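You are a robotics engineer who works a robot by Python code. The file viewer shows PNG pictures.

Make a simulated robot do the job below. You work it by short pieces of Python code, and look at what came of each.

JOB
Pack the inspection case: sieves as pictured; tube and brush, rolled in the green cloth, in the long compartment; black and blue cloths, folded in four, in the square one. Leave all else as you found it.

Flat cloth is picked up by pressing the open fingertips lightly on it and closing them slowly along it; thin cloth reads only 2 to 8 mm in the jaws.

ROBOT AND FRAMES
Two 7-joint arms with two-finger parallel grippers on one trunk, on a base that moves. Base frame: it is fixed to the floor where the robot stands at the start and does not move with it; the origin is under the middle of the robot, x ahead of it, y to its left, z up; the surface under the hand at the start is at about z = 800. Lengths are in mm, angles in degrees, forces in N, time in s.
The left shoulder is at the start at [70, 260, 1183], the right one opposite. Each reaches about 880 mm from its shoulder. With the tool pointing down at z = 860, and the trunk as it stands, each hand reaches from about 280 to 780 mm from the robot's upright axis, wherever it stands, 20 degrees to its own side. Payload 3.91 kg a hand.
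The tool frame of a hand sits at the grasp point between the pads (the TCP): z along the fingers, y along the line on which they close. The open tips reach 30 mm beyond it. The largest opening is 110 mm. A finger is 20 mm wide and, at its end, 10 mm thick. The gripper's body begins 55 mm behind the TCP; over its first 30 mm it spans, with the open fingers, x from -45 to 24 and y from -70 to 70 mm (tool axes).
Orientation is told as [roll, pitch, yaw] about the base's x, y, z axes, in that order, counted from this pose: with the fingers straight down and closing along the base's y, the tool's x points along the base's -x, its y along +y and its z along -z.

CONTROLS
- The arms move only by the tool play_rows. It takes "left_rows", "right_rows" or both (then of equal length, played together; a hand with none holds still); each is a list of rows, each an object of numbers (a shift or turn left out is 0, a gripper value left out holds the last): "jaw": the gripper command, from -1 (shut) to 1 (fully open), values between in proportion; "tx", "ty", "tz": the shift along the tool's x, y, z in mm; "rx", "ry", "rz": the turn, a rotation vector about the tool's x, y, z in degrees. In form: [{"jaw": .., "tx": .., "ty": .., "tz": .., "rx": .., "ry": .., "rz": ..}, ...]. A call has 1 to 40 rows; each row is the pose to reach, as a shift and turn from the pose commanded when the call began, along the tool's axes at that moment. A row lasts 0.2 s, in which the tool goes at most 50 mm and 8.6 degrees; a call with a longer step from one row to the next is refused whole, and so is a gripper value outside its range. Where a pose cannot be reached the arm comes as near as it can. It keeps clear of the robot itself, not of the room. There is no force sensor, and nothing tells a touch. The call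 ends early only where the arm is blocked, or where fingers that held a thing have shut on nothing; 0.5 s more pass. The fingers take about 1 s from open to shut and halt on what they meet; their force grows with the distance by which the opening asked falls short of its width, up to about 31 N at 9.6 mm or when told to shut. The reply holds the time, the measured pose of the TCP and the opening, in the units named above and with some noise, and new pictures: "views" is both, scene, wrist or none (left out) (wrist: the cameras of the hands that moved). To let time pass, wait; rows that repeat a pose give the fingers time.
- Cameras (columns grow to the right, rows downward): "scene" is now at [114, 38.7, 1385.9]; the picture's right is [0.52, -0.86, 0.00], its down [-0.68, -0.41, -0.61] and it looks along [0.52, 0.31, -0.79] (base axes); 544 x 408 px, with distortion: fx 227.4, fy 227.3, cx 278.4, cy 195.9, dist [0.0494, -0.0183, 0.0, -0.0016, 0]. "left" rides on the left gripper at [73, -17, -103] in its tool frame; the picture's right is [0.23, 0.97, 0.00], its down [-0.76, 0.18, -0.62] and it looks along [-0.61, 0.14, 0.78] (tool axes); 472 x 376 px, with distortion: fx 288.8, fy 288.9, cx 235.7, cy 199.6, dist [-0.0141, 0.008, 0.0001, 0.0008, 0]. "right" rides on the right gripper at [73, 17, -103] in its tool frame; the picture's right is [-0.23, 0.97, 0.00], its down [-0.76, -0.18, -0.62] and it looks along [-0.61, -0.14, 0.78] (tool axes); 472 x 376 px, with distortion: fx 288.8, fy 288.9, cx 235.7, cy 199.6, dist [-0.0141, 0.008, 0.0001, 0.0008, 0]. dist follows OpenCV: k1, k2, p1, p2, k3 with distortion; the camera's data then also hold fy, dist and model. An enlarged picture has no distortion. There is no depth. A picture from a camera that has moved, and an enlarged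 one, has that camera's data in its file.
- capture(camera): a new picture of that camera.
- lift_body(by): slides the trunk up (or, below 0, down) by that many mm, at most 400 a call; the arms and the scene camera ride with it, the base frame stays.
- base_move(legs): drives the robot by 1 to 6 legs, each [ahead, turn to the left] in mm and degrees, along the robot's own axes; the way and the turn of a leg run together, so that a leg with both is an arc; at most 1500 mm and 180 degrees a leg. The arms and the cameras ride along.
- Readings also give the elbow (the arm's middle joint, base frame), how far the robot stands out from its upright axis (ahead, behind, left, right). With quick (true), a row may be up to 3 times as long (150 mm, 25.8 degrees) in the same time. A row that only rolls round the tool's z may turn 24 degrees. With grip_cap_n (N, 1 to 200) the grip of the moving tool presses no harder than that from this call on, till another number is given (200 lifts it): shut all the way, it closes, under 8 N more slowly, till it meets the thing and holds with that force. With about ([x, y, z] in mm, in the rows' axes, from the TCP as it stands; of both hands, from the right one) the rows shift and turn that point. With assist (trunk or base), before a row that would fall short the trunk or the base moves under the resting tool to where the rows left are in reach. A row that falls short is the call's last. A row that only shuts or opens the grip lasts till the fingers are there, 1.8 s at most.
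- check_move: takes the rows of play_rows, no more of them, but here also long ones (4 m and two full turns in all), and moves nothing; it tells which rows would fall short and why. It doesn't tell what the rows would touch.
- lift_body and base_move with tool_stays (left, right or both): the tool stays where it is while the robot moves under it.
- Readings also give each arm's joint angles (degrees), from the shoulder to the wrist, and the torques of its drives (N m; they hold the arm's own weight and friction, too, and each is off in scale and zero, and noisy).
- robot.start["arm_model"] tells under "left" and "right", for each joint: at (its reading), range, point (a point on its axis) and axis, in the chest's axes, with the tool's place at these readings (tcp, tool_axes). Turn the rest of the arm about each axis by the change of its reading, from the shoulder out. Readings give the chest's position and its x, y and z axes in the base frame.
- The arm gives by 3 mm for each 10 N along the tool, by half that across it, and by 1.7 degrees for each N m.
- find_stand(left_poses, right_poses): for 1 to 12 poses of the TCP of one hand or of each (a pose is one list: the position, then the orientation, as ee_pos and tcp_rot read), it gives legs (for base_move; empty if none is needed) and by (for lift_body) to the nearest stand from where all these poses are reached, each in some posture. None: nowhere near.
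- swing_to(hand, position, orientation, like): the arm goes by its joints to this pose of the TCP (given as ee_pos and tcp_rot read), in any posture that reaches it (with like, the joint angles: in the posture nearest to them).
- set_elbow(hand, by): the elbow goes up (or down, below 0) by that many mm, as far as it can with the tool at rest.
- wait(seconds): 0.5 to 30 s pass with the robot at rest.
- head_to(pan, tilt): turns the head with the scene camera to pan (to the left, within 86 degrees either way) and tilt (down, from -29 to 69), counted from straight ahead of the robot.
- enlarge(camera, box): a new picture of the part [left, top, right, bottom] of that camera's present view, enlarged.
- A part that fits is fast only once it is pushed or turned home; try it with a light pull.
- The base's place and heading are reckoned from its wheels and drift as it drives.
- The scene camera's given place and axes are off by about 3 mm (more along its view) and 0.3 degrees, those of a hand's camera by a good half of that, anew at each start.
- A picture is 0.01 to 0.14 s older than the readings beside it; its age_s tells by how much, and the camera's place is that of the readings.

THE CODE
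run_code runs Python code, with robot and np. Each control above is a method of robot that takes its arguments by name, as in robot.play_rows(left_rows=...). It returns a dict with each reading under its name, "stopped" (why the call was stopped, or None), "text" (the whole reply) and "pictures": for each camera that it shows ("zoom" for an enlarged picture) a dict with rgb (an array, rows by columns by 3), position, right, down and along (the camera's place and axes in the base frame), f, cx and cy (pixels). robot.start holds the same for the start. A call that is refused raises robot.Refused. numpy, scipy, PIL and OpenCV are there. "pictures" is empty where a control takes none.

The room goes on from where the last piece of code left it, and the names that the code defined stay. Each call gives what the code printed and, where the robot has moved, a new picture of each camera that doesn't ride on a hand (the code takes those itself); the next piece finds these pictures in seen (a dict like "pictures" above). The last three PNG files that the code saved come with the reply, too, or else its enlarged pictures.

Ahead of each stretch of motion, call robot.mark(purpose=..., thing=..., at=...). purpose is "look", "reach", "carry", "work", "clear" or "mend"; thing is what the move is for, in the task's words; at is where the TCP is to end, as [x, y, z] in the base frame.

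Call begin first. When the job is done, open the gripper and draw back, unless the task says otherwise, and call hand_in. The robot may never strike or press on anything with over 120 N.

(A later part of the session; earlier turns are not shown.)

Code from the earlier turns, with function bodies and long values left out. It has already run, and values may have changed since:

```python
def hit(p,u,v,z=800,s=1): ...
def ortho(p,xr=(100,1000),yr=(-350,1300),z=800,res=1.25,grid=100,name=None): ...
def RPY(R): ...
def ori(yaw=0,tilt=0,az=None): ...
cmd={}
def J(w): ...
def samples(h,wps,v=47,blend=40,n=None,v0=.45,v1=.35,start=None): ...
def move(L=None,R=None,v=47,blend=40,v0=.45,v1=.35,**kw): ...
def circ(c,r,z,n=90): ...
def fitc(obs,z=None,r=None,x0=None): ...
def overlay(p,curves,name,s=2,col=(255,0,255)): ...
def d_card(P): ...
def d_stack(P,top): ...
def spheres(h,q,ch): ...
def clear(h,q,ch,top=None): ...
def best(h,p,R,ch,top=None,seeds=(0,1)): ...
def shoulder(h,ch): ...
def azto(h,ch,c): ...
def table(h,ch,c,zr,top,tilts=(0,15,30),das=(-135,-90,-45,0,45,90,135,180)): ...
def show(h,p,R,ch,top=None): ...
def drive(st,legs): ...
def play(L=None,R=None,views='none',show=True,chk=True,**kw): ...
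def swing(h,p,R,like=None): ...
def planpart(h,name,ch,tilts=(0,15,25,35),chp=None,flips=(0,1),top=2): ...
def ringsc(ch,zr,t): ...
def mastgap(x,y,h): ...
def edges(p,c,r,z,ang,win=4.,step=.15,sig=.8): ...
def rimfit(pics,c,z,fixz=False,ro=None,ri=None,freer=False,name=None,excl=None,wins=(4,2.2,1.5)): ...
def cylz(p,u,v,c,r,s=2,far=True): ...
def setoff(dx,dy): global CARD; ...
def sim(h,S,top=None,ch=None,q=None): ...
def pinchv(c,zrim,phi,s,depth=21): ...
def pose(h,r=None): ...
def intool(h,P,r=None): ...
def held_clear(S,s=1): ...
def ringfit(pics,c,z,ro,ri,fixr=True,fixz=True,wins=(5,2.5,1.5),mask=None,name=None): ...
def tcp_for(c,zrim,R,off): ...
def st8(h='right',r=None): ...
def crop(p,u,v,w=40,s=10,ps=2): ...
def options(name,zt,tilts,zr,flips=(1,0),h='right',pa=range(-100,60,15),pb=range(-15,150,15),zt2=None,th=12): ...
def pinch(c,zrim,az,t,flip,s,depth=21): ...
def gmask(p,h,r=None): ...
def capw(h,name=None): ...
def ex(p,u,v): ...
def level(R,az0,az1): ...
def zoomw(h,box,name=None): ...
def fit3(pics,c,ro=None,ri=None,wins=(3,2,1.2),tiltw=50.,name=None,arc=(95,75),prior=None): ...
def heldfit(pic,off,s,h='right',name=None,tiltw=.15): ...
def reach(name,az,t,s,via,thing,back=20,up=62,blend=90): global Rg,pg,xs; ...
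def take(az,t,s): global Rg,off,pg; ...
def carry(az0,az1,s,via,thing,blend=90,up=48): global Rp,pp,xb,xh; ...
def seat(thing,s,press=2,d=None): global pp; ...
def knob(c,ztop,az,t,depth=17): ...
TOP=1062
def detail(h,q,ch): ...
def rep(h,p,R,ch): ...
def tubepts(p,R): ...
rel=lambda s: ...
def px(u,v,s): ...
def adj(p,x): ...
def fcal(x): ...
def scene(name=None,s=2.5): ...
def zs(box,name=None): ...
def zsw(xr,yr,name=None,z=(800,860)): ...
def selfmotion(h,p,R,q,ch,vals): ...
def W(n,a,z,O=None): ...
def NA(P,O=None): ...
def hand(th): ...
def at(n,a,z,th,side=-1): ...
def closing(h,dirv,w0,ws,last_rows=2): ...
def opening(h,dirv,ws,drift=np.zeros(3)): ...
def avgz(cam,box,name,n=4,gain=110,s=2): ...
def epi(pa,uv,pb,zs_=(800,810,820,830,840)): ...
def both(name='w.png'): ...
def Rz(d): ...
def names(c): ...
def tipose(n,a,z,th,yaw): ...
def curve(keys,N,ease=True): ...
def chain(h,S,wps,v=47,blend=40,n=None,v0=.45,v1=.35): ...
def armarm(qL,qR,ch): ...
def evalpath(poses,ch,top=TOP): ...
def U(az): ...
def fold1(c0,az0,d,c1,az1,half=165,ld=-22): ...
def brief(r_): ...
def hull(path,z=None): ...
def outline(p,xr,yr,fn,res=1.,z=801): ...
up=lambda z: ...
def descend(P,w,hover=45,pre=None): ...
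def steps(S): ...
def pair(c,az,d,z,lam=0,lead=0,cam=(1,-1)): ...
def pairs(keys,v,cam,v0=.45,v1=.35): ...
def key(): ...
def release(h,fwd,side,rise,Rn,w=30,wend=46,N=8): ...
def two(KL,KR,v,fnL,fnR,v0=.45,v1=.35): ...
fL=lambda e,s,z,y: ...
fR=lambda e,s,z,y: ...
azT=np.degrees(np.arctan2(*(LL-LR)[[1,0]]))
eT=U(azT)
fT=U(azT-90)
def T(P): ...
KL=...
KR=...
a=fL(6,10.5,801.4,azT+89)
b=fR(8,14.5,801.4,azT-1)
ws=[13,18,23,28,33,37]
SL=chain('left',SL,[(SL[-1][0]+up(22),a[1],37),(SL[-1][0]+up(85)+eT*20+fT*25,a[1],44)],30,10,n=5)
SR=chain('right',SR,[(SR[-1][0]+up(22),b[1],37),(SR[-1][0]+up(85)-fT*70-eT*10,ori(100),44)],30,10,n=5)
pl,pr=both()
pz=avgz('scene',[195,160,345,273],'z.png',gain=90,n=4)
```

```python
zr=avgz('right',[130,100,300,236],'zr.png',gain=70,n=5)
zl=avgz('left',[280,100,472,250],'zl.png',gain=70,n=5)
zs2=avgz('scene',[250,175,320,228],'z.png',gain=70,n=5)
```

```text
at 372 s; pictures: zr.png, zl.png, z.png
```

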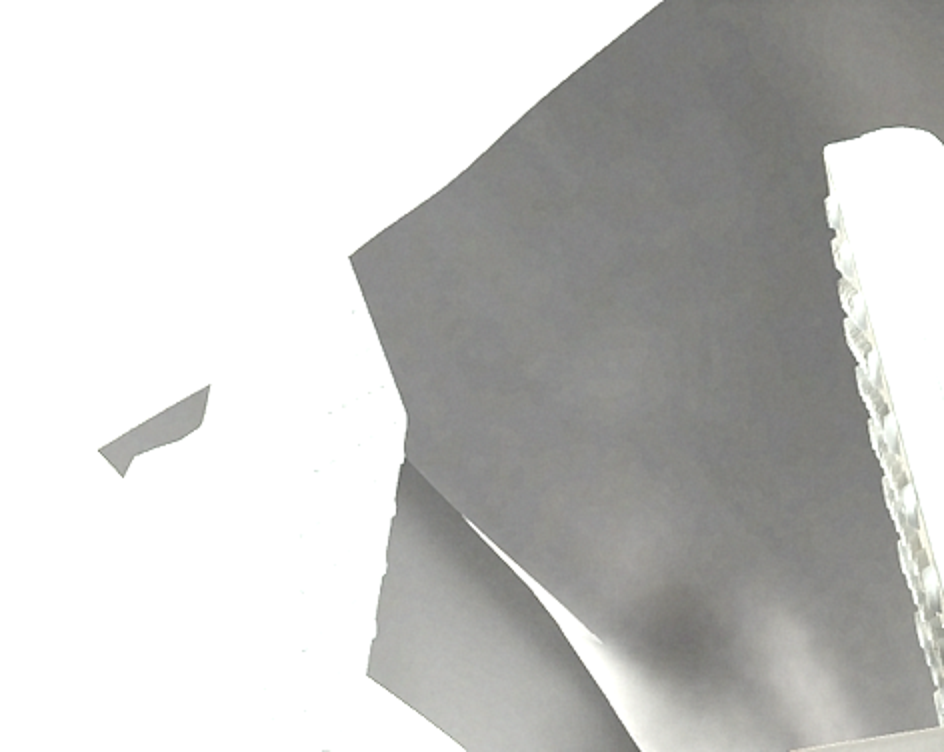

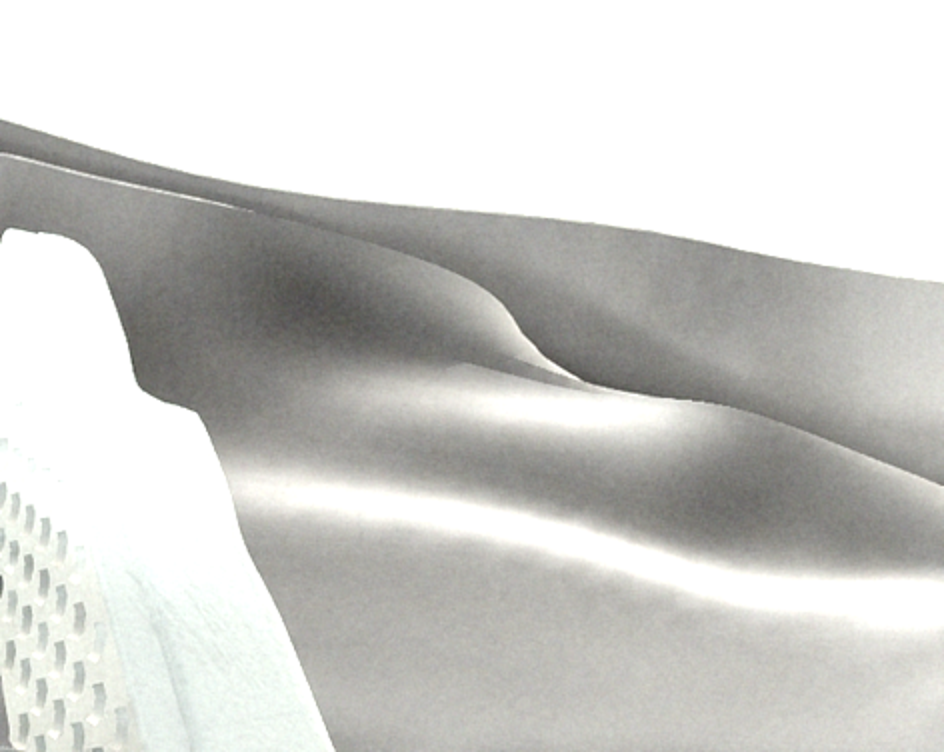

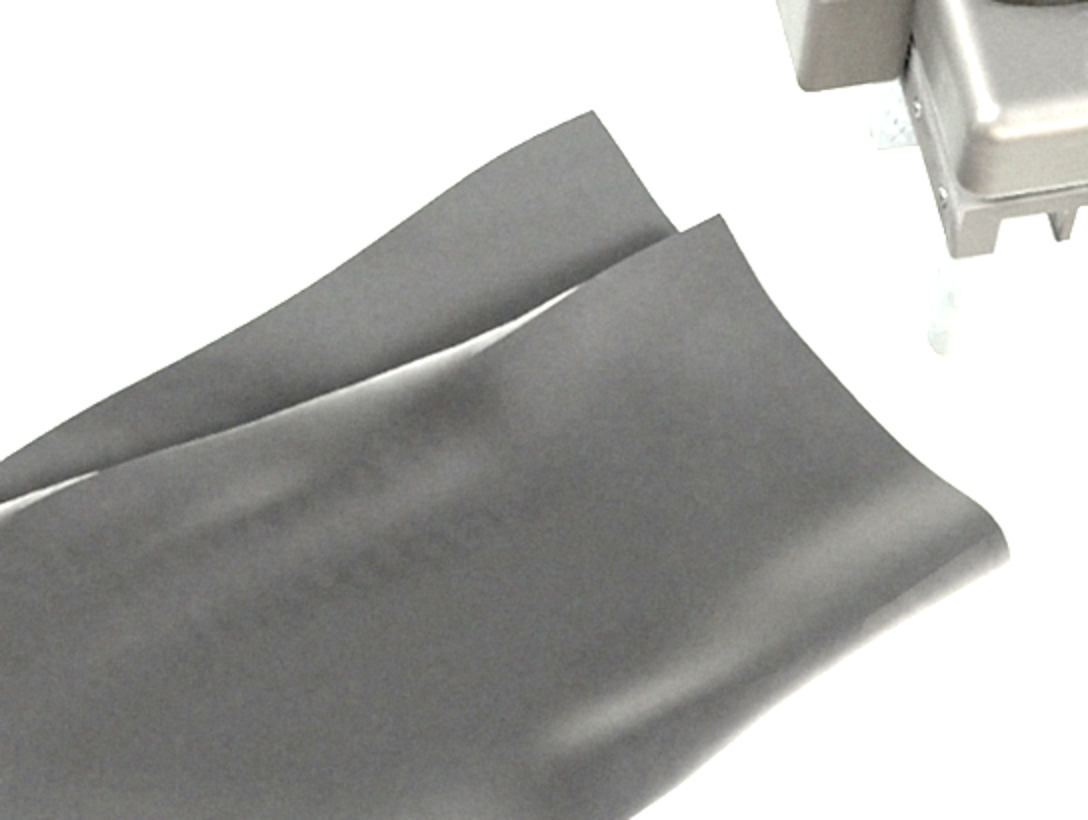

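```python
FLd=hit(pz,292,723,804,2); FRd=hit(pz,871,372,805,2); FRh=hit(pr,1549-944,126,805,2); print(FLd.round(1),FRd.round(1),FRh.round(1))
print([hit(pz,u,v,805,2).round(1).tolist() for u,v in ((330,700),(380,675),(830,400),(780,428))])
az2=np.degrees(np.arctan2(*(FLd-FRd)[[1,0]])); e2=U(az2); f2=U(az2-90); print(az2,np.linalg.norm(FLd-FRd))
off=np.array([2.,-1,0])
pLp=FLd+off-12*e2+3*f2; pRp=FRd+off+12*e2+3*f2; pLp[2]=pRp[2]=831.0
RF=ori(az2)
wl=[(pLp+[45,35,80],ori(150),40),(pLp+up(30),RF,40)]; wr=[(pRp+up(65)+[10,0,0],ori(115),40),(pRp+up(30),RF,40)]
print(sim('left',samples('left',wl),TOP),sim('right',samples('right',wr),TOP))
robot.mark(purpose='mend',thing='black cloth',at=pLp.round().tolist())
move(L=wl,R=wr,blend=25)
pl,pr=both()
```

```text
[183.3 923.7 804. ] [361.8 647.  805. ] [358.5 646.5 805. ]
[[193.6, 907.1, 805.0], [205.3, 885.1, 805.0], [346.1, 668.8, 805.0], [330.5, 694.7, 805.0]]
122.82951511943149 329.2533177258094
{'card': 331, 'stack': 717, 'stackH': 689, 'low': 65, 'chest': 104, 'margin': 14, 'err': np.float64(0.1), 'q': [76, 10, -133, 114, -52, -30, -48]} {'card': 150, 'stack': 316, 'stackH': 407, 'low': 65, 'chest': 269, 'margin': 19, 'err': np.float64(0.2), 'q': [74, 12, -117, 83, -58, -12, 38]}
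t 374.6 stopped None
  left [194.3, 913.8, 860.8] [-0.1, -0.1, 123.1] w 40.0 elb [297.0, 1100.0, 1234.0] q [71.7, 12.9, -125.7, 113.7, -59.4, -31.7, -49.1]
  right [360.1, 657.8, 860.6] [0.1, 0.1, 122.7] w 40.3 elb [304.0, 469.0, 1252.0] q [74.0, 12.0, -116.6, 82.3, -58.6, -11.8, 38.1]
  chest [-122.8, 780.2, 1369.2] base [-124.2, 782.1, -0.2]
at 375 s; pictures: scene, w.png
```

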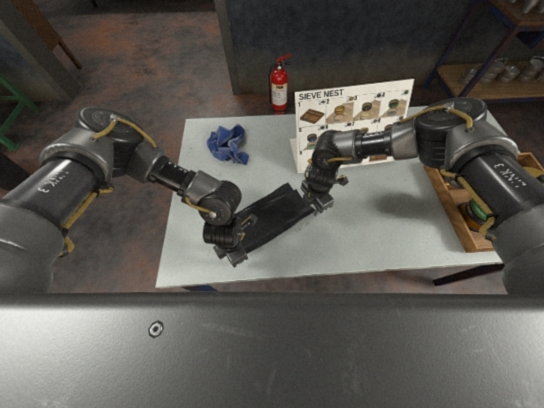

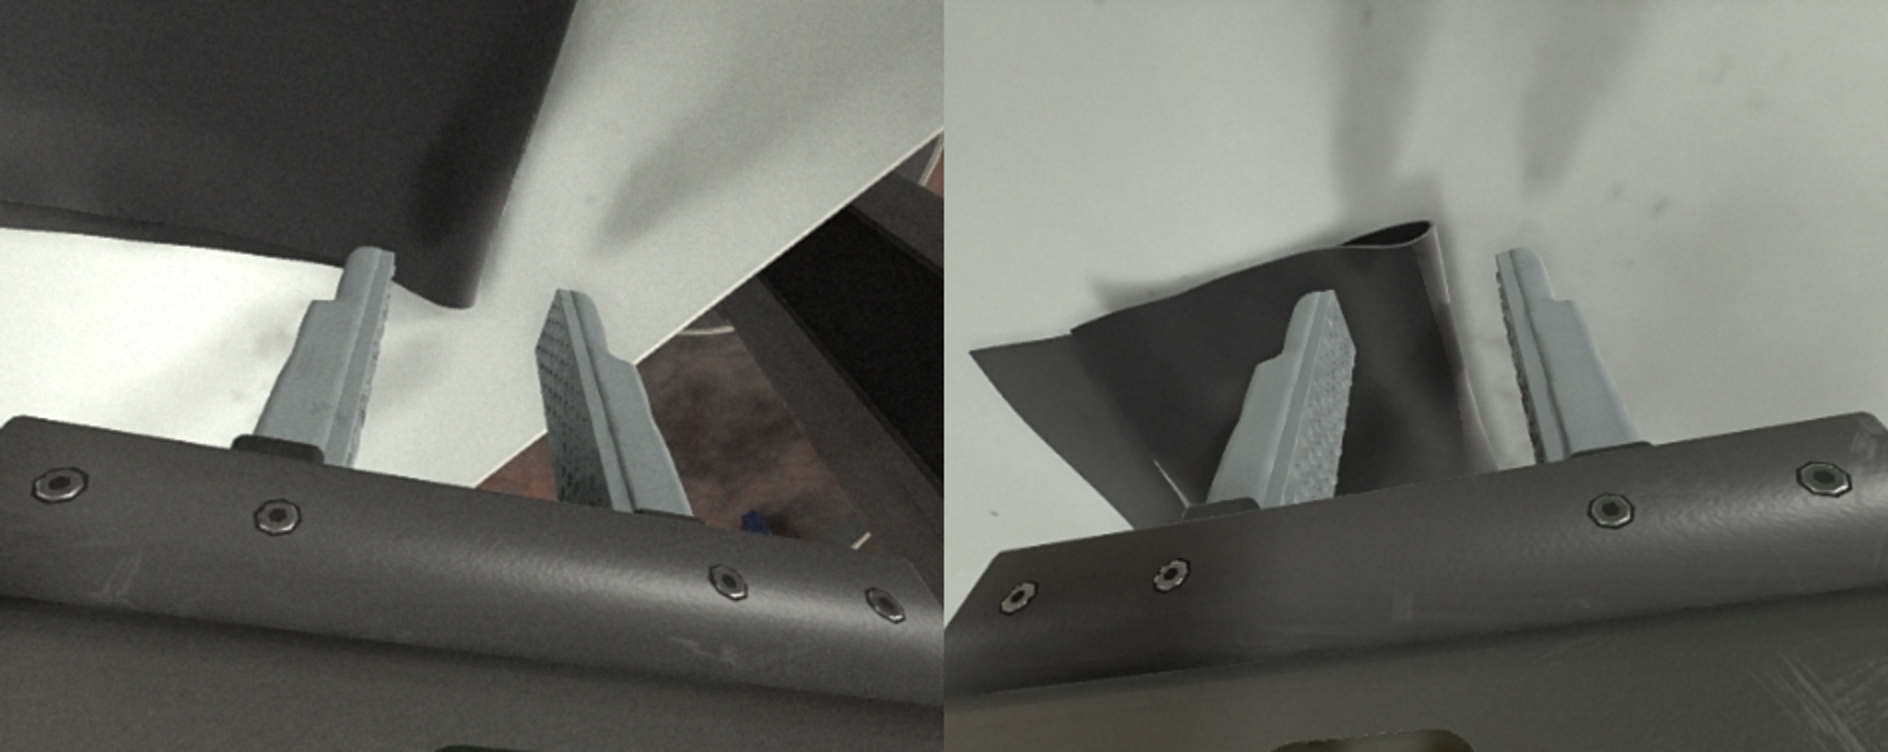

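```python
nL=hit(pl,474,303,805,2); nR=hit(pr,1434-944,230,805,2); B2=np.array([e2,f2]).T
print(((nL-pLp)@B2).round(1),((nR-pRp)@B2).round(1),((hit(pl,505,205,805,2)-pLp)@B2).round(1),((hit(pr,1450-944,300,805,2)-pRp)@B2).round(1))
pLp=nL-11.5*e2+3*f2; pRp=nR+11.5*e2+3*f2; pLp[2]=pRp[2]=831.2
move(L=[(pLp+up(9),RF,40),(pLp,RF,40)],R=[(pRp+up(9),RF,40),(pRp,RF,40)],v=12,blend=4,v1=.25,show=False); st8('left'); st8('right')
ws=[33,27,22,17,12,7,0]
play(L=closing('left',f2,40,ws),R=closing('right',f2,40,ws))
pl,pr=both()
```

```text
[12.3 -4.8] [-7.4 -7.3] [-19.6  -5.9] [15.7 -7.4]
  cmd [192.5 913.9 831.2] meas-cmd [ 0.  -0.6  1.4] rot err [ 0.2 -0.1 -0.1] w 40.0 tq [12.51, -0.76, 2.94, 2.31, -0.06, -0.15, 0.1]
  cmd [354.  658.8 831.2] meas-cmd [ 0.7 -0.   1.4] rot err [-0.2 -0.1 -0.2] w 40.3 tq [20.19, -1.59, 3.68, -1.07, -0.01, 0.1, 0.0]
t 377.6 stopped None
  left [207.5, 923.0, 833.0] [0.3, 0.3, 122.7] w 3.0 elb [288.0, 1116.0, 1220.0] q [69.2, 15.3, -126.2, 107.6, -54.3, -31.0, -58.5]
  right [368.7, 668.6, 832.5] [-0.3, 0.1, 122.7] w 2.6 elb [299.0, 488.0, 1231.0] q [70.8, 9.0, -117.2, 74.3, -56.0, -10.9, 34.1]
  chest [-123.9, 780.2, 1369.2] base [-124.2, 782.1, -0.2]
at 378 s; pictures: scene, w.png
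```

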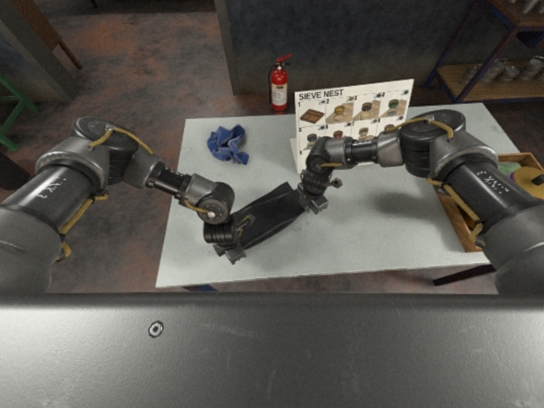

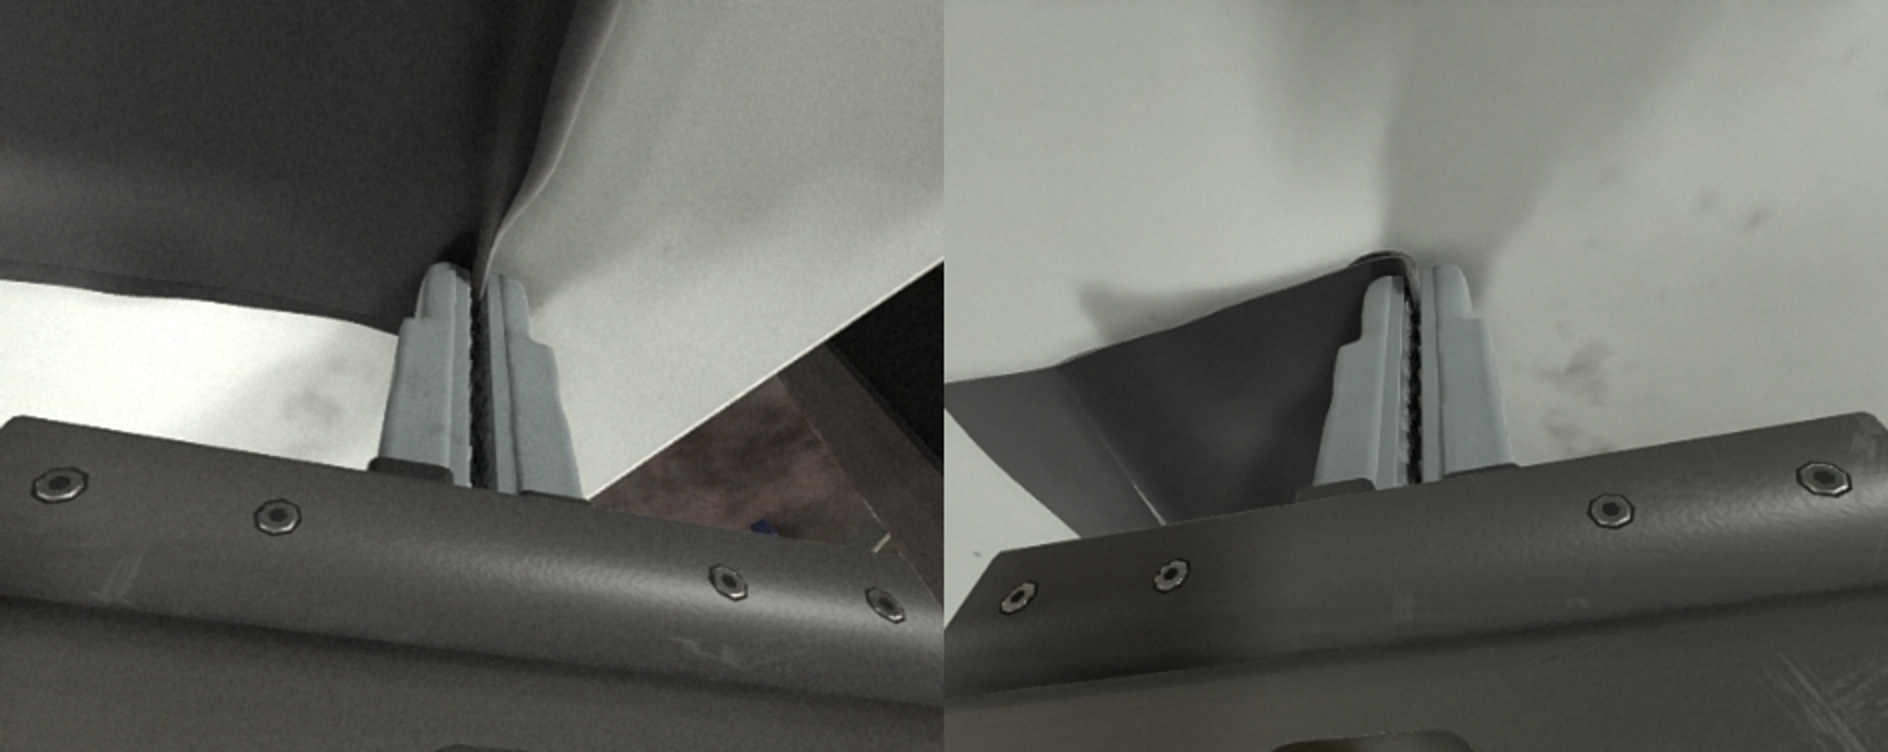

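```python
cK,azK,dK,zK,dzK=key(); print(cK,azK,dK,zK,dzK)
cS=np.array([462,868,0.]); 
K=[(*cK[:2],azK,dK,802,0,0,0,0),(*(cK+f2*14)[:2],azK,dK,850,0,0,0,0),(*(cK+f2*70)[:2],122,dK+1,925,0,0,-6,0),(*(cK+f2*140)[:2],121,dK+1,972,0,0,-14,0),(*cS[:2],120,dK+1,975,0,0,-20,0)]
SL,SR=pairs(K,30,(-1,-1),v0=.3)
print(sim('left',SL,TOP),sim('right',SR,TOP))
robot.mark(purpose='work',thing='black cloth',at=SL[-1][0].round().tolist())
play(L=SL,R=SR)
pl,pr=both()
pz=avgz('scene',[190,120,350,240],'z.png',gain=110,n=3)
```

```text
[288.8 796.4   0. ] 122.35081224866272 301.93366233477167 801.2 0.0
{'card': 309, 'stack': 730, 'stackH': 697, 'low': 45, 'chest': 119, 'margin': 15, 'err': np.float64(0.1), 'q': [95, 20, -124, 112, -69, -25, -59]} {'card': 105, 'stack': 325, 'stackH': 422, 'low': 45, 'chest': 263, 'margin': 21, 'err': np.float64(0.2), 'q': [86, 7, -109, 67, -53, -7, 31]}
t 381.3 stopped None
  left [377.3, 995.2, 1003.2] [-20.0, -0.2, 120.0] w 2.6 elb [312.0, 1145.0, 1383.0] q [94.8, 19.8, -124.0, 112.1, -68.7, -24.5, -58.3]
  right [529.1, 732.8, 1003.4] [-20.0, -0.1, 120.0] w 2.6 elb [325.0, 506.0, 1334.0] q [86.2, 6.5, -109.9, 67.6, -52.8, -6.6, 32.1]
  chest [-122.7, 780.5, 1369.6] base [-124.2, 782.1, -0.2]
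at 382 s; pictures: scene, w.png, z.png
```

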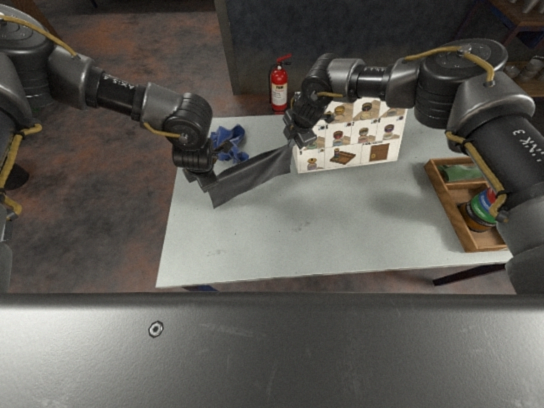

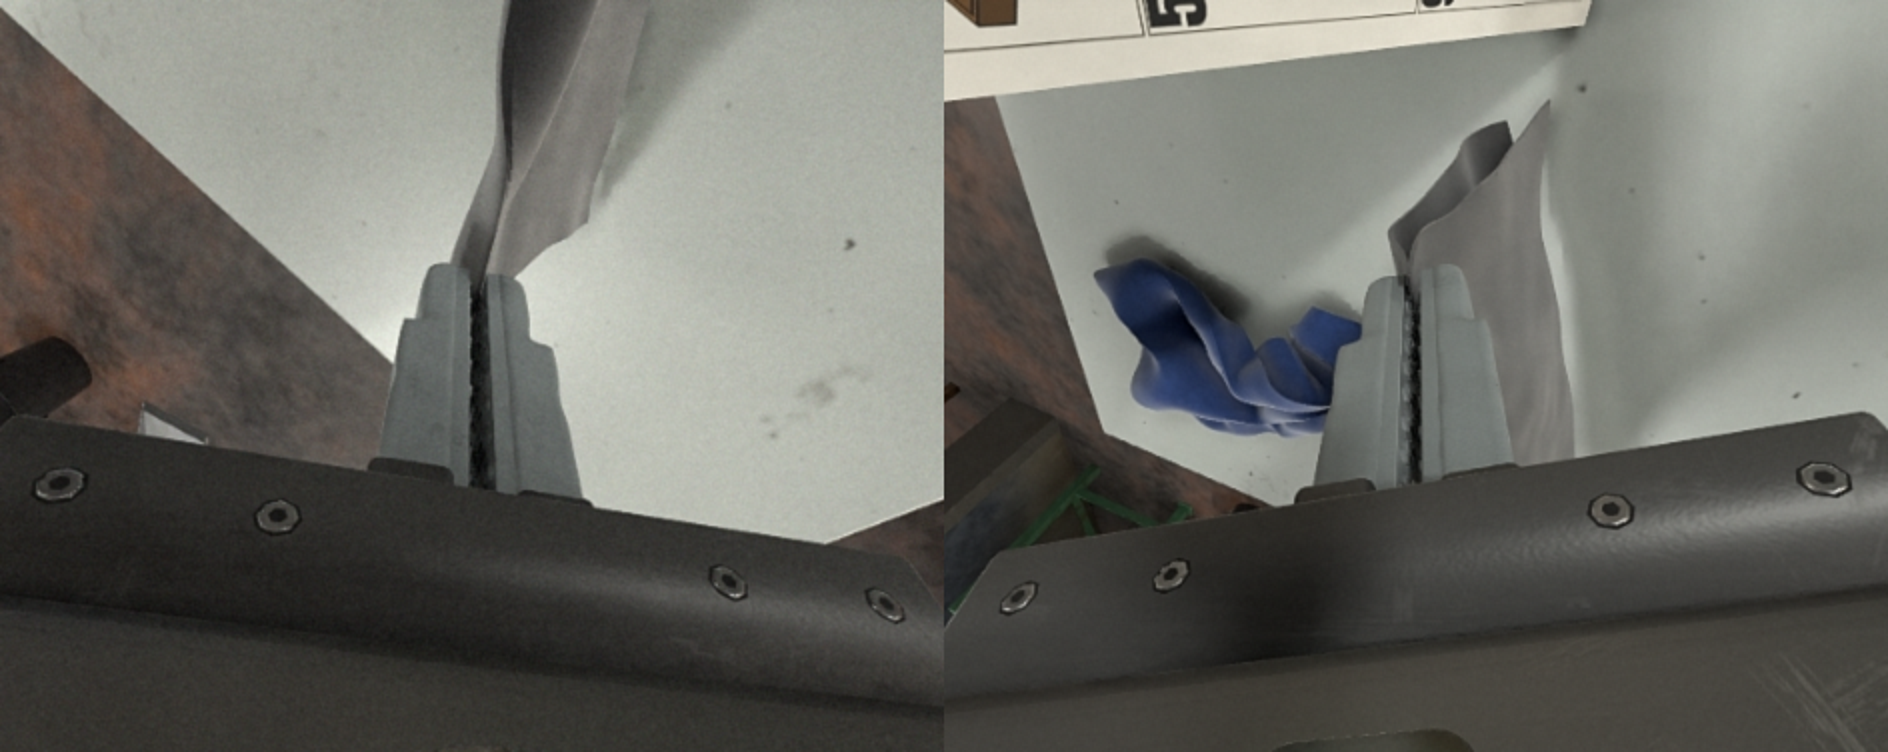

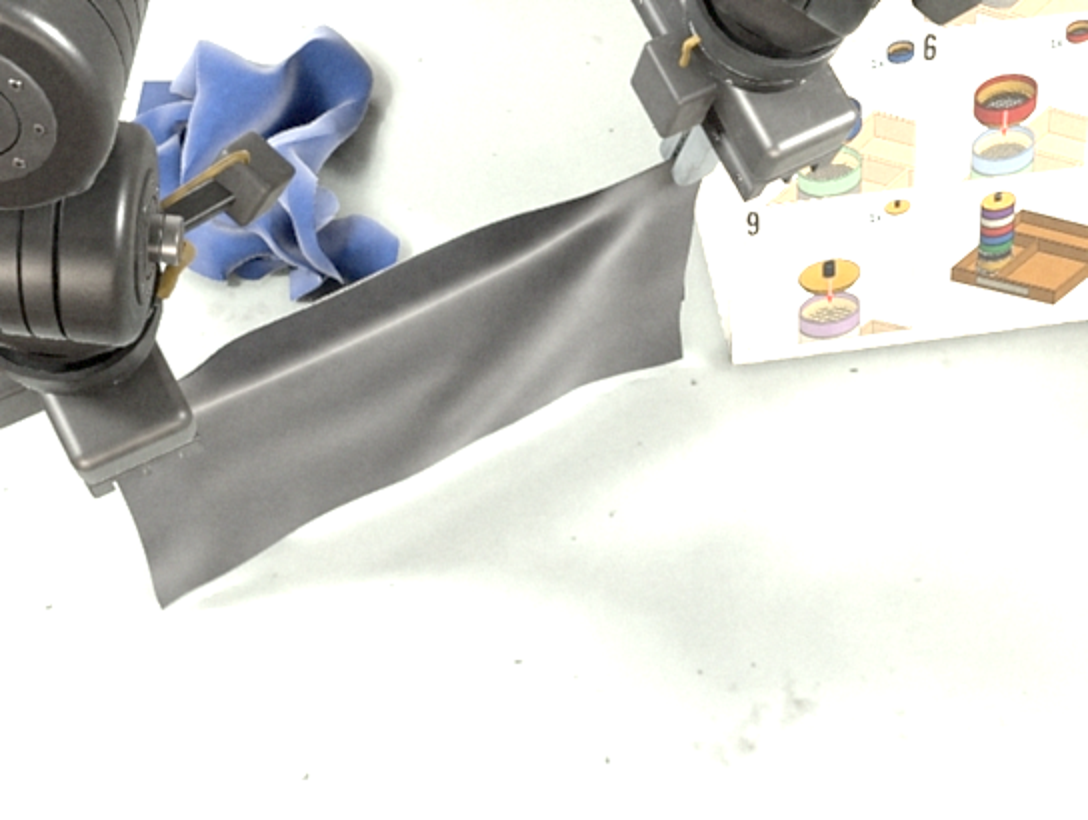

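```python
f1=U(30); dK1=dK+1
KD=[K[-1]]+[(*(cS-f1*s)[:2],120,dK1,z,0,0,ld,0) for s,z,ld in ((6,950,-22),(35,920,-25),(88,880,-27),(140,842,-28),(180,816,-28))]
DL,DR=pairs(KD,22,(-1,-1))
print(sim('left',DL,TOP),sim('right',DR,TOP))
robot.mark(purpose='work',thing='black cloth',at=DL[-1][0].round().tolist())
play(L=DL,R=DR,show=False)
pl,pr=both('w0.png')
SL=release('left',-f1,np.array([110,120,0.]),100,ori(175),N=8,wend=50)
SR=release('right',-f1,np.array([-50,-10,0.]),100,ori(70),N=8,wend=50)
print(sim('left',SL,TOP),sim('right',SR,TOP))
robot.mark(purpose='reach',thing='black cloth',at=SL[-1][0].round().tolist())
play(L=SL,R=SR)
pz=avgz('scene',[195,160,345,273],'z.png',gain=90,n=4)
ortho(pz,(140,560),(580,1040),z=802,res=.5,grid=50,name='o.png')
```

```text
{'card': 303, 'stack': 630, 'stackH': 651, 'low': 10, 'chest': 76, 'margin': 2, 'err': np.float64(0.2), 'q': [68, -12, -141, 105, -82, -44, -15]} {'card': 100, 'stack': 227, 'stackH': 363, 'low': 10, 'chest': 227, 'margin': 25, 'err': np.float64(0.2), 'q': [68, 27, -122, 97, -21, -38, 22]}
{'card': 332, 'stack': 627, 'stackH': 646, 'low': 10, 'chest': 63, 'margin': 2, 'err': np.float64(0.1), 'q': [90, 29, -128, 108, -53, -11, -20]} {'card': 184, 'stack': 224, 'stackH': 356, 'low': 10, 'chest': 213, 'margin': 12, 'err': np.float64(0.2), 'q': [78, 21, -107, 104, -72, -16, 102]}
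Traceback (most recent call last):
  File "code185", line 13, in <module>
    play(L=SL,R=SR)
    ~~~~^^^^^^^^^^^
  File "code22", line 11, in play
    r=robot.play_rows(views=views if a+40>=n else 'none',**{h+'_rows':torows(h,S[a:a+40]) for h,S in SS.items()},**kw)
Refused: row 6 steps farther than a row can; nothing moved
at 385 s; pictures: scene, w0.png
```

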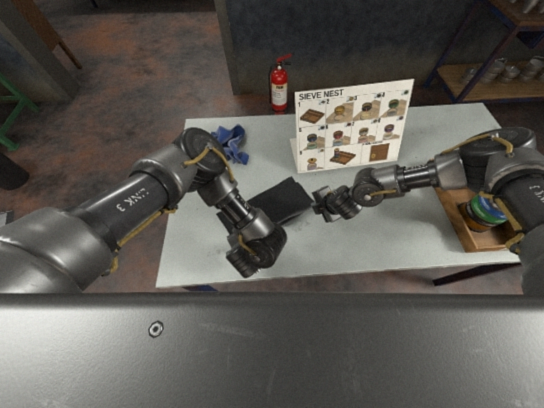

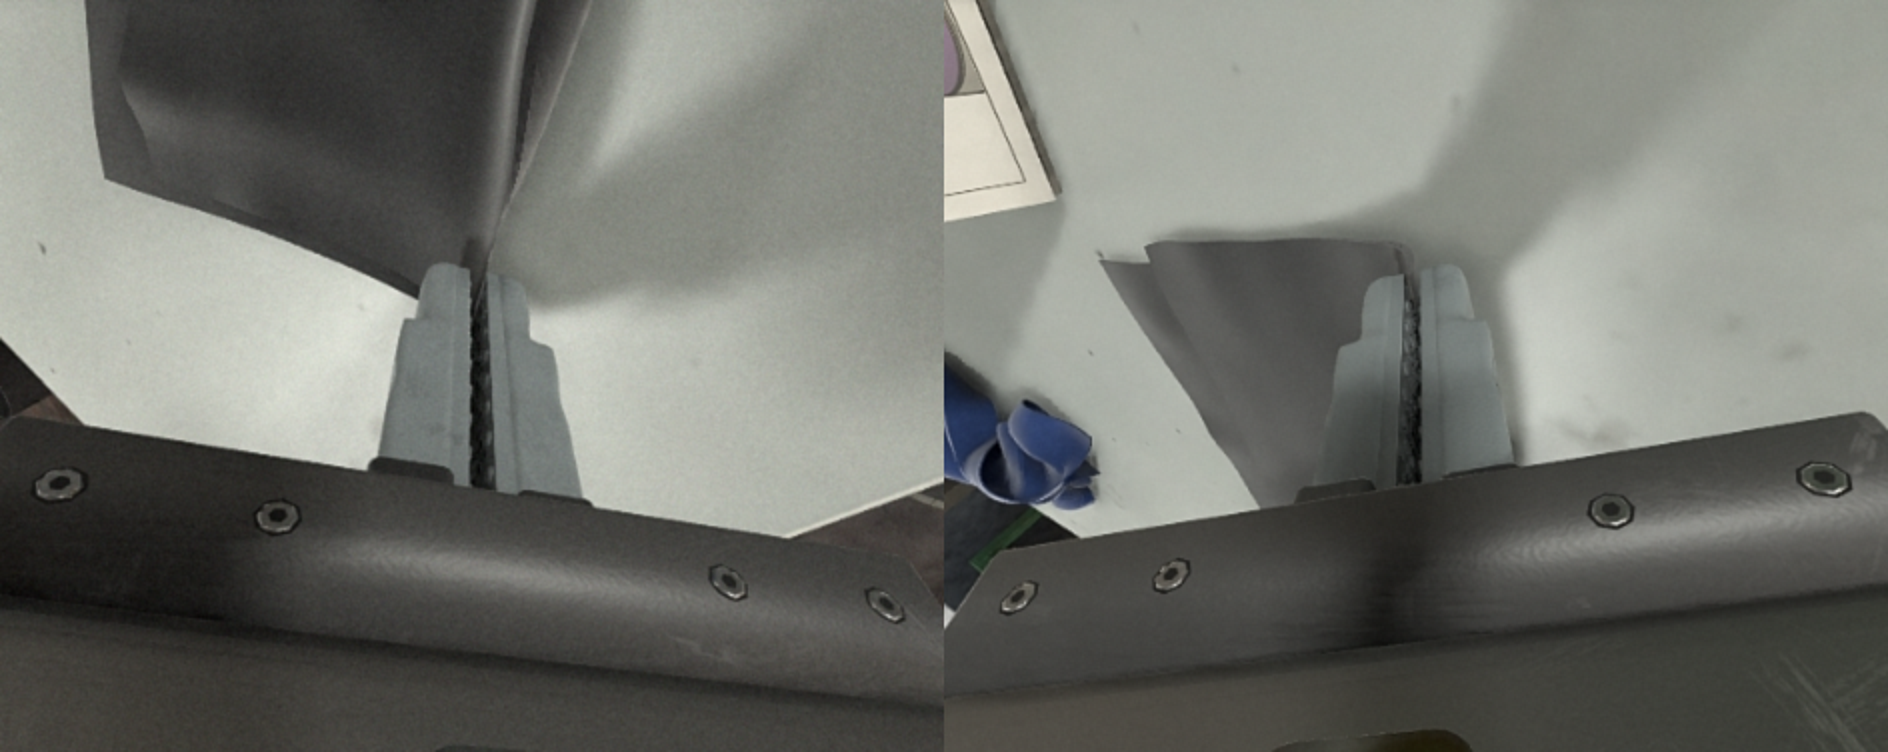

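```python
tl=cmd['left'][0]+30*cmd['left'][1][:,2]; B=np.array([U(120),U(30),[0,0,1]]).T
for nm,p,uv,z in (('low L',pl,(105,178),801),('top L',pl,(152,172),802.5),('top e',pl,(122,85),804),('low e',pl,(92,85),801),('low R',pr,(1099-944,260),801),('top R',pr,(1146-944,246),806),('top e',pr,(1190-944,335),804),('low e',pr,(1160-944,350),801)):
    print(nm,((hit(p,*uv,z,2)-tl)@B).round(1))
zl=avgz('left',[30,20,260,200],'zl.png',gain=90,n=4); zr=avgz('right',[60,90,260,250],'zr.png',gain=110,n=4)
```

```text
low L [ 26.7 160.6 -15. ]
top L [ 14.3 132.5 -13.5]
top e [-11.3 140.4 -12. ]
low e [ -5.6 159.9 -15. ]
low R [-303.   159.1  -15. ]
top R [-311.9  115.1  -10. ]
top e [-271.4  121.5  -12. ]
low e [-258.   154.5  -15. ]
at 385 s; pictures: zl.png, zr.png
```

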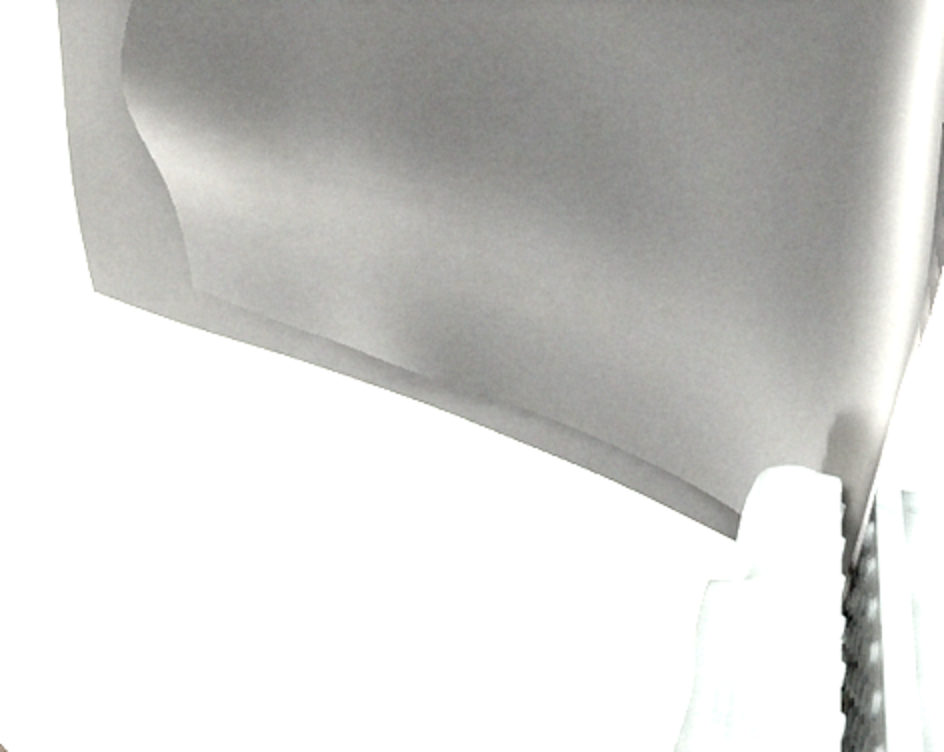

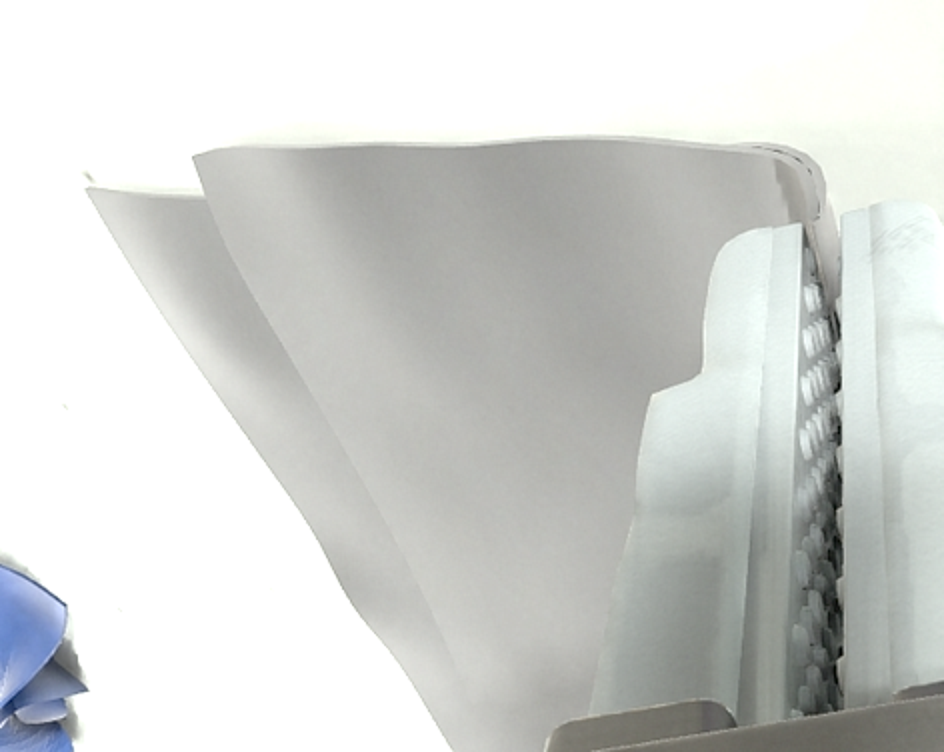

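```python
SL=release('left',-f1,np.array([110,130,0.]),105,ori(170),N=11,wend=50)
SR=release('right',-f1,np.array([-40,-20,0.]),105,ori(75),N=11,wend=50)
robot.mark(purpose='reach',thing='black cloth',at=SL[-1][0].round().tolist())
play(L=SL,R=SR)
pl,pr=both()
pz=avgz('scene',[195,160,345,273],'z.png',gain=90,n=4)
ortho(pz,(140,560),(580,1040),z=802,res=.5,grid=50,name='o.png')
```

```text
t 389.1 stopped None
  left [327.7, 1032.7, 947.9] [0.2, 0.1, 170.2] w 50.0 elb [277.0, 1226.0, 1337.0] q [87.3, 33.3, -121.5, 108.2, -58.8, -12.0, -27.6]
  right [329.7, 621.0, 947.8] [0.2, -0.2, 75.1] w 50.3 elb [301.0, 403.0, 1297.0] q [80.0, 22.4, -108.6, 103.6, -70.0, -14.0, 95.2]
  chest [-122.8, 780.4, 1369.2] base [-124.2, 782.1, -0.2]
at 389 s; pictures: scene, w.png, z.png, o.png
```

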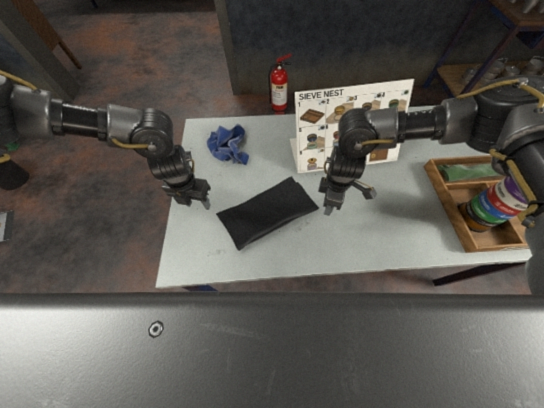

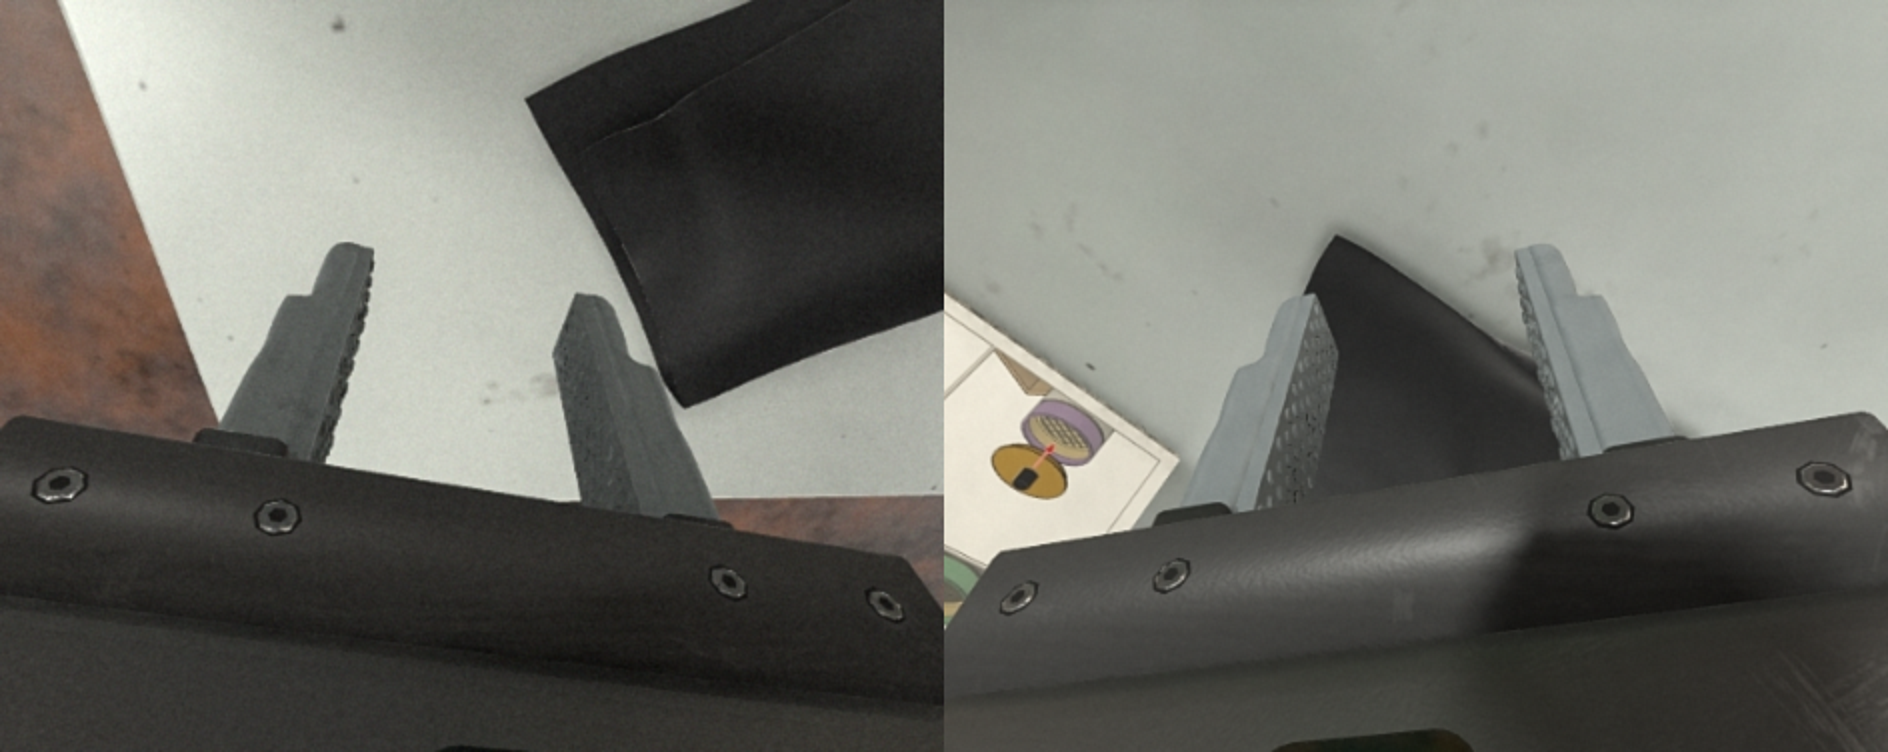

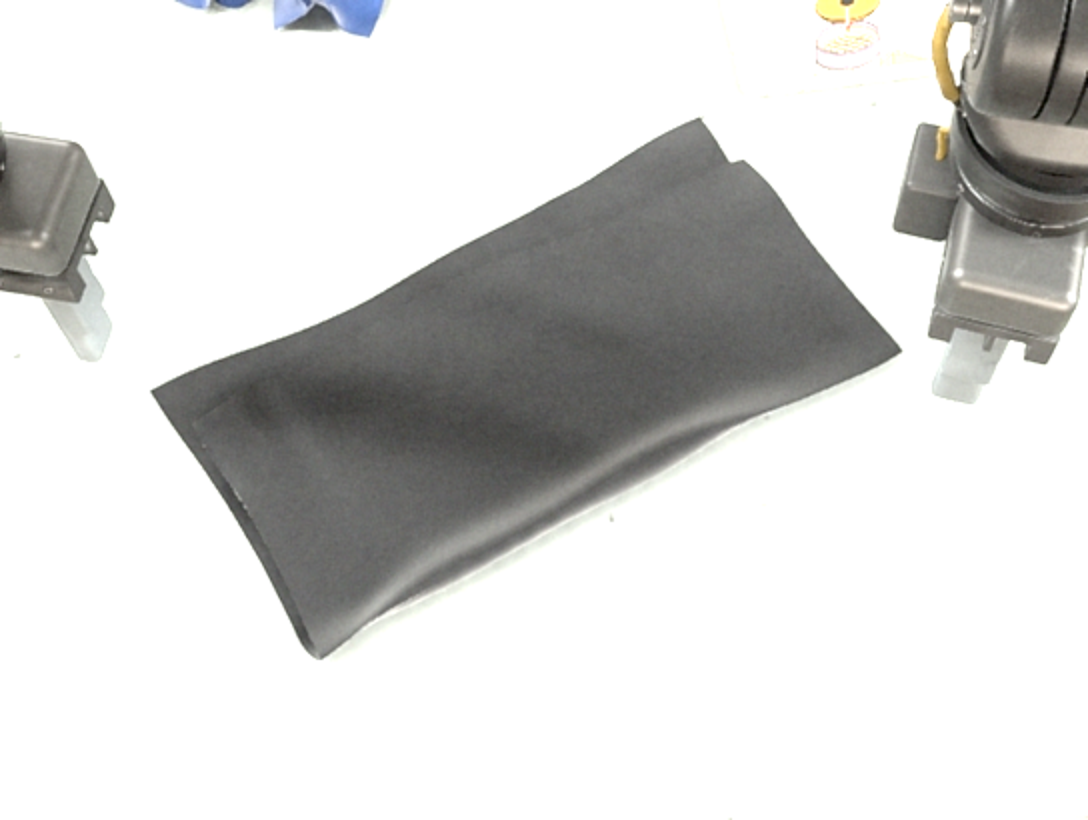

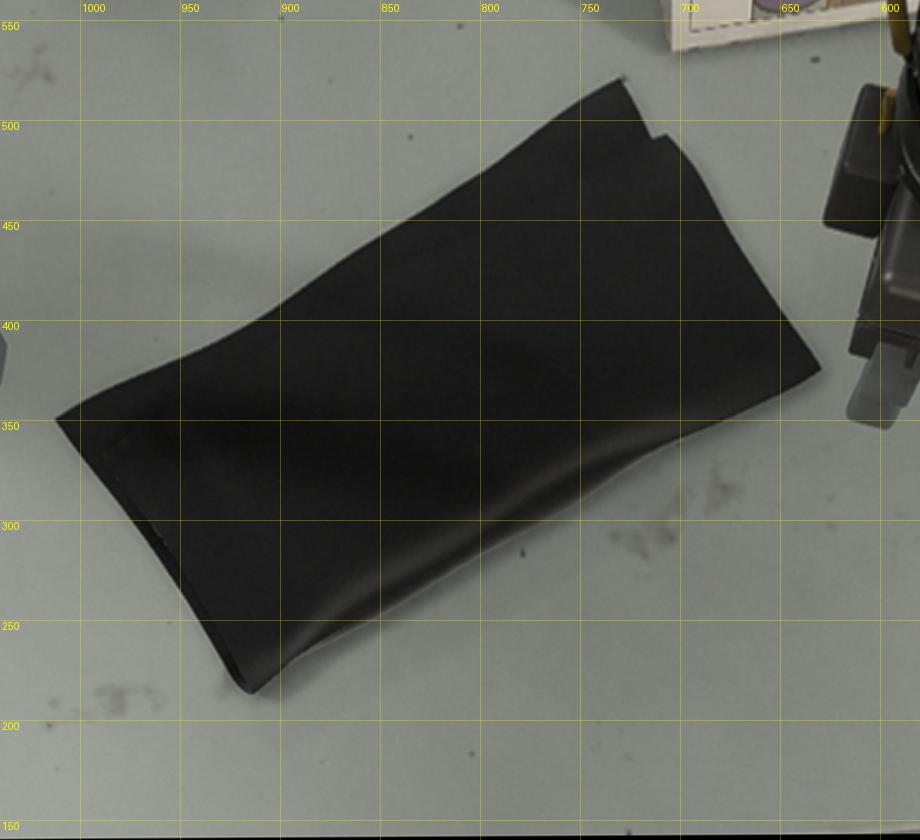

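```python
O2=np.array([365,820,0.]); B=np.array([U(120),U(30)]).T
def T(P): return ((P-O2)@B).round(1).tolist()
def Pt(e,f,z): return O2+e*U(120)+f*U(30)+up(z)
print('LL',T(hit(pl,525,99,801,2)),'TL',T(hit(pl,581,151,802,2)),'fold L',T(hit(pl,686,408,803,2)),'fold R',T(hit(pr,1336-944,234,803,2)))
print('LR',T(hit(pz,700,118,801,2)),'TR',T(hit(pz,744,160,805,2)),'top edge',[T(hit(pz,u,v,802,2)) for u,v in ((660,200),(560,238),(470,270))],[T(hit(pl,u,v,802,2)) for u,v in ((690,95),(770,45),(845,3))])
aL=Pt(146,44,831.4); aR=Pt(-147,36,831.4); RLp=ori(210); RRp=ori(120)
wl=[(aL+up(50),ori(200),5),(aL+up(12),RLp,3)]; wr=[(aR+up(50)-U(30)*10,ori(112),5),(aR+up(12),RRp,3)]
n=max(len(samples('left',wl,45,20)),len(samples('right',wr,45,20)))
SL=samples('left',wl,45,20,n)+[(aL+up(d),RLp,J(3)) for d in (5,1.5,0)]; SR=samples('right',wr,45,20,n)+[(aR+up(d),RRp,J(3)) for d in (5,1.5,0)]
print(sim('left',SL,TOP),sim('right',SR,TOP))
robot.mark(purpose='work',thing='black cloth',at=aL.round().tolist())
play(L=SL,R=SR,show=False); st8('left'); st8('right')
pl0,pr0=both('w0.png')
move(L=[(aL+U(30)*10+U(120)*3,RLp,None)],R=[(aR+U(30)*13+U(120)*2,RRp,None)],v=4.5,show=False)
pl,pr=both()
```

```text
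LL [171.6, 87.2] TL [158.7, 59.3] fold L [153.0, -95.7] fold R [-168.2, -87.2]
LR [-155.8, 89.7] TR [-160.6, 51.8] top edge [[-108.6, 53.9], [-50.0, 59.7], [0.8, 66.0]] [[113.6, 60.1], [83.0, 63.6], [56.9, 65.0]]
{'card': 279, 'stack': 768, 'stackH': 742, 'low': 35, 'chest': 252, 'margin': 25, 'err': np.float64(0.2), 'q': [70, 22, -118, 88, -54, -17, 6]} {'card': 47, 'stack': 295, 'stackH': 381, 'low': 35, 'chest': 251, 'margin': 11, 'err': np.float64(0.2), 'q': [69, -12, -131, 28, -53, 19, 24]}
  cmd [330.1 968.4 831.4] meas-cmd [-0.2  0.8  1.5] rot err [-0.1  0.1 -0. ] w 3.0 tq [15.19, 0.18, 3.41, 0.89, -0.07, -0.08, 0.07]
  cmd [469.7 710.7 831.4] meas-cmd [-0.5  1.6  1.7] rot err [ 0.1 -0.3  0. ] w 1.9 tq [23.85, -3.38, 1.09, -4.69, -0.02, 0.07, -0.1]
at 394 s; pictures: scene, w0.png, w.png
```

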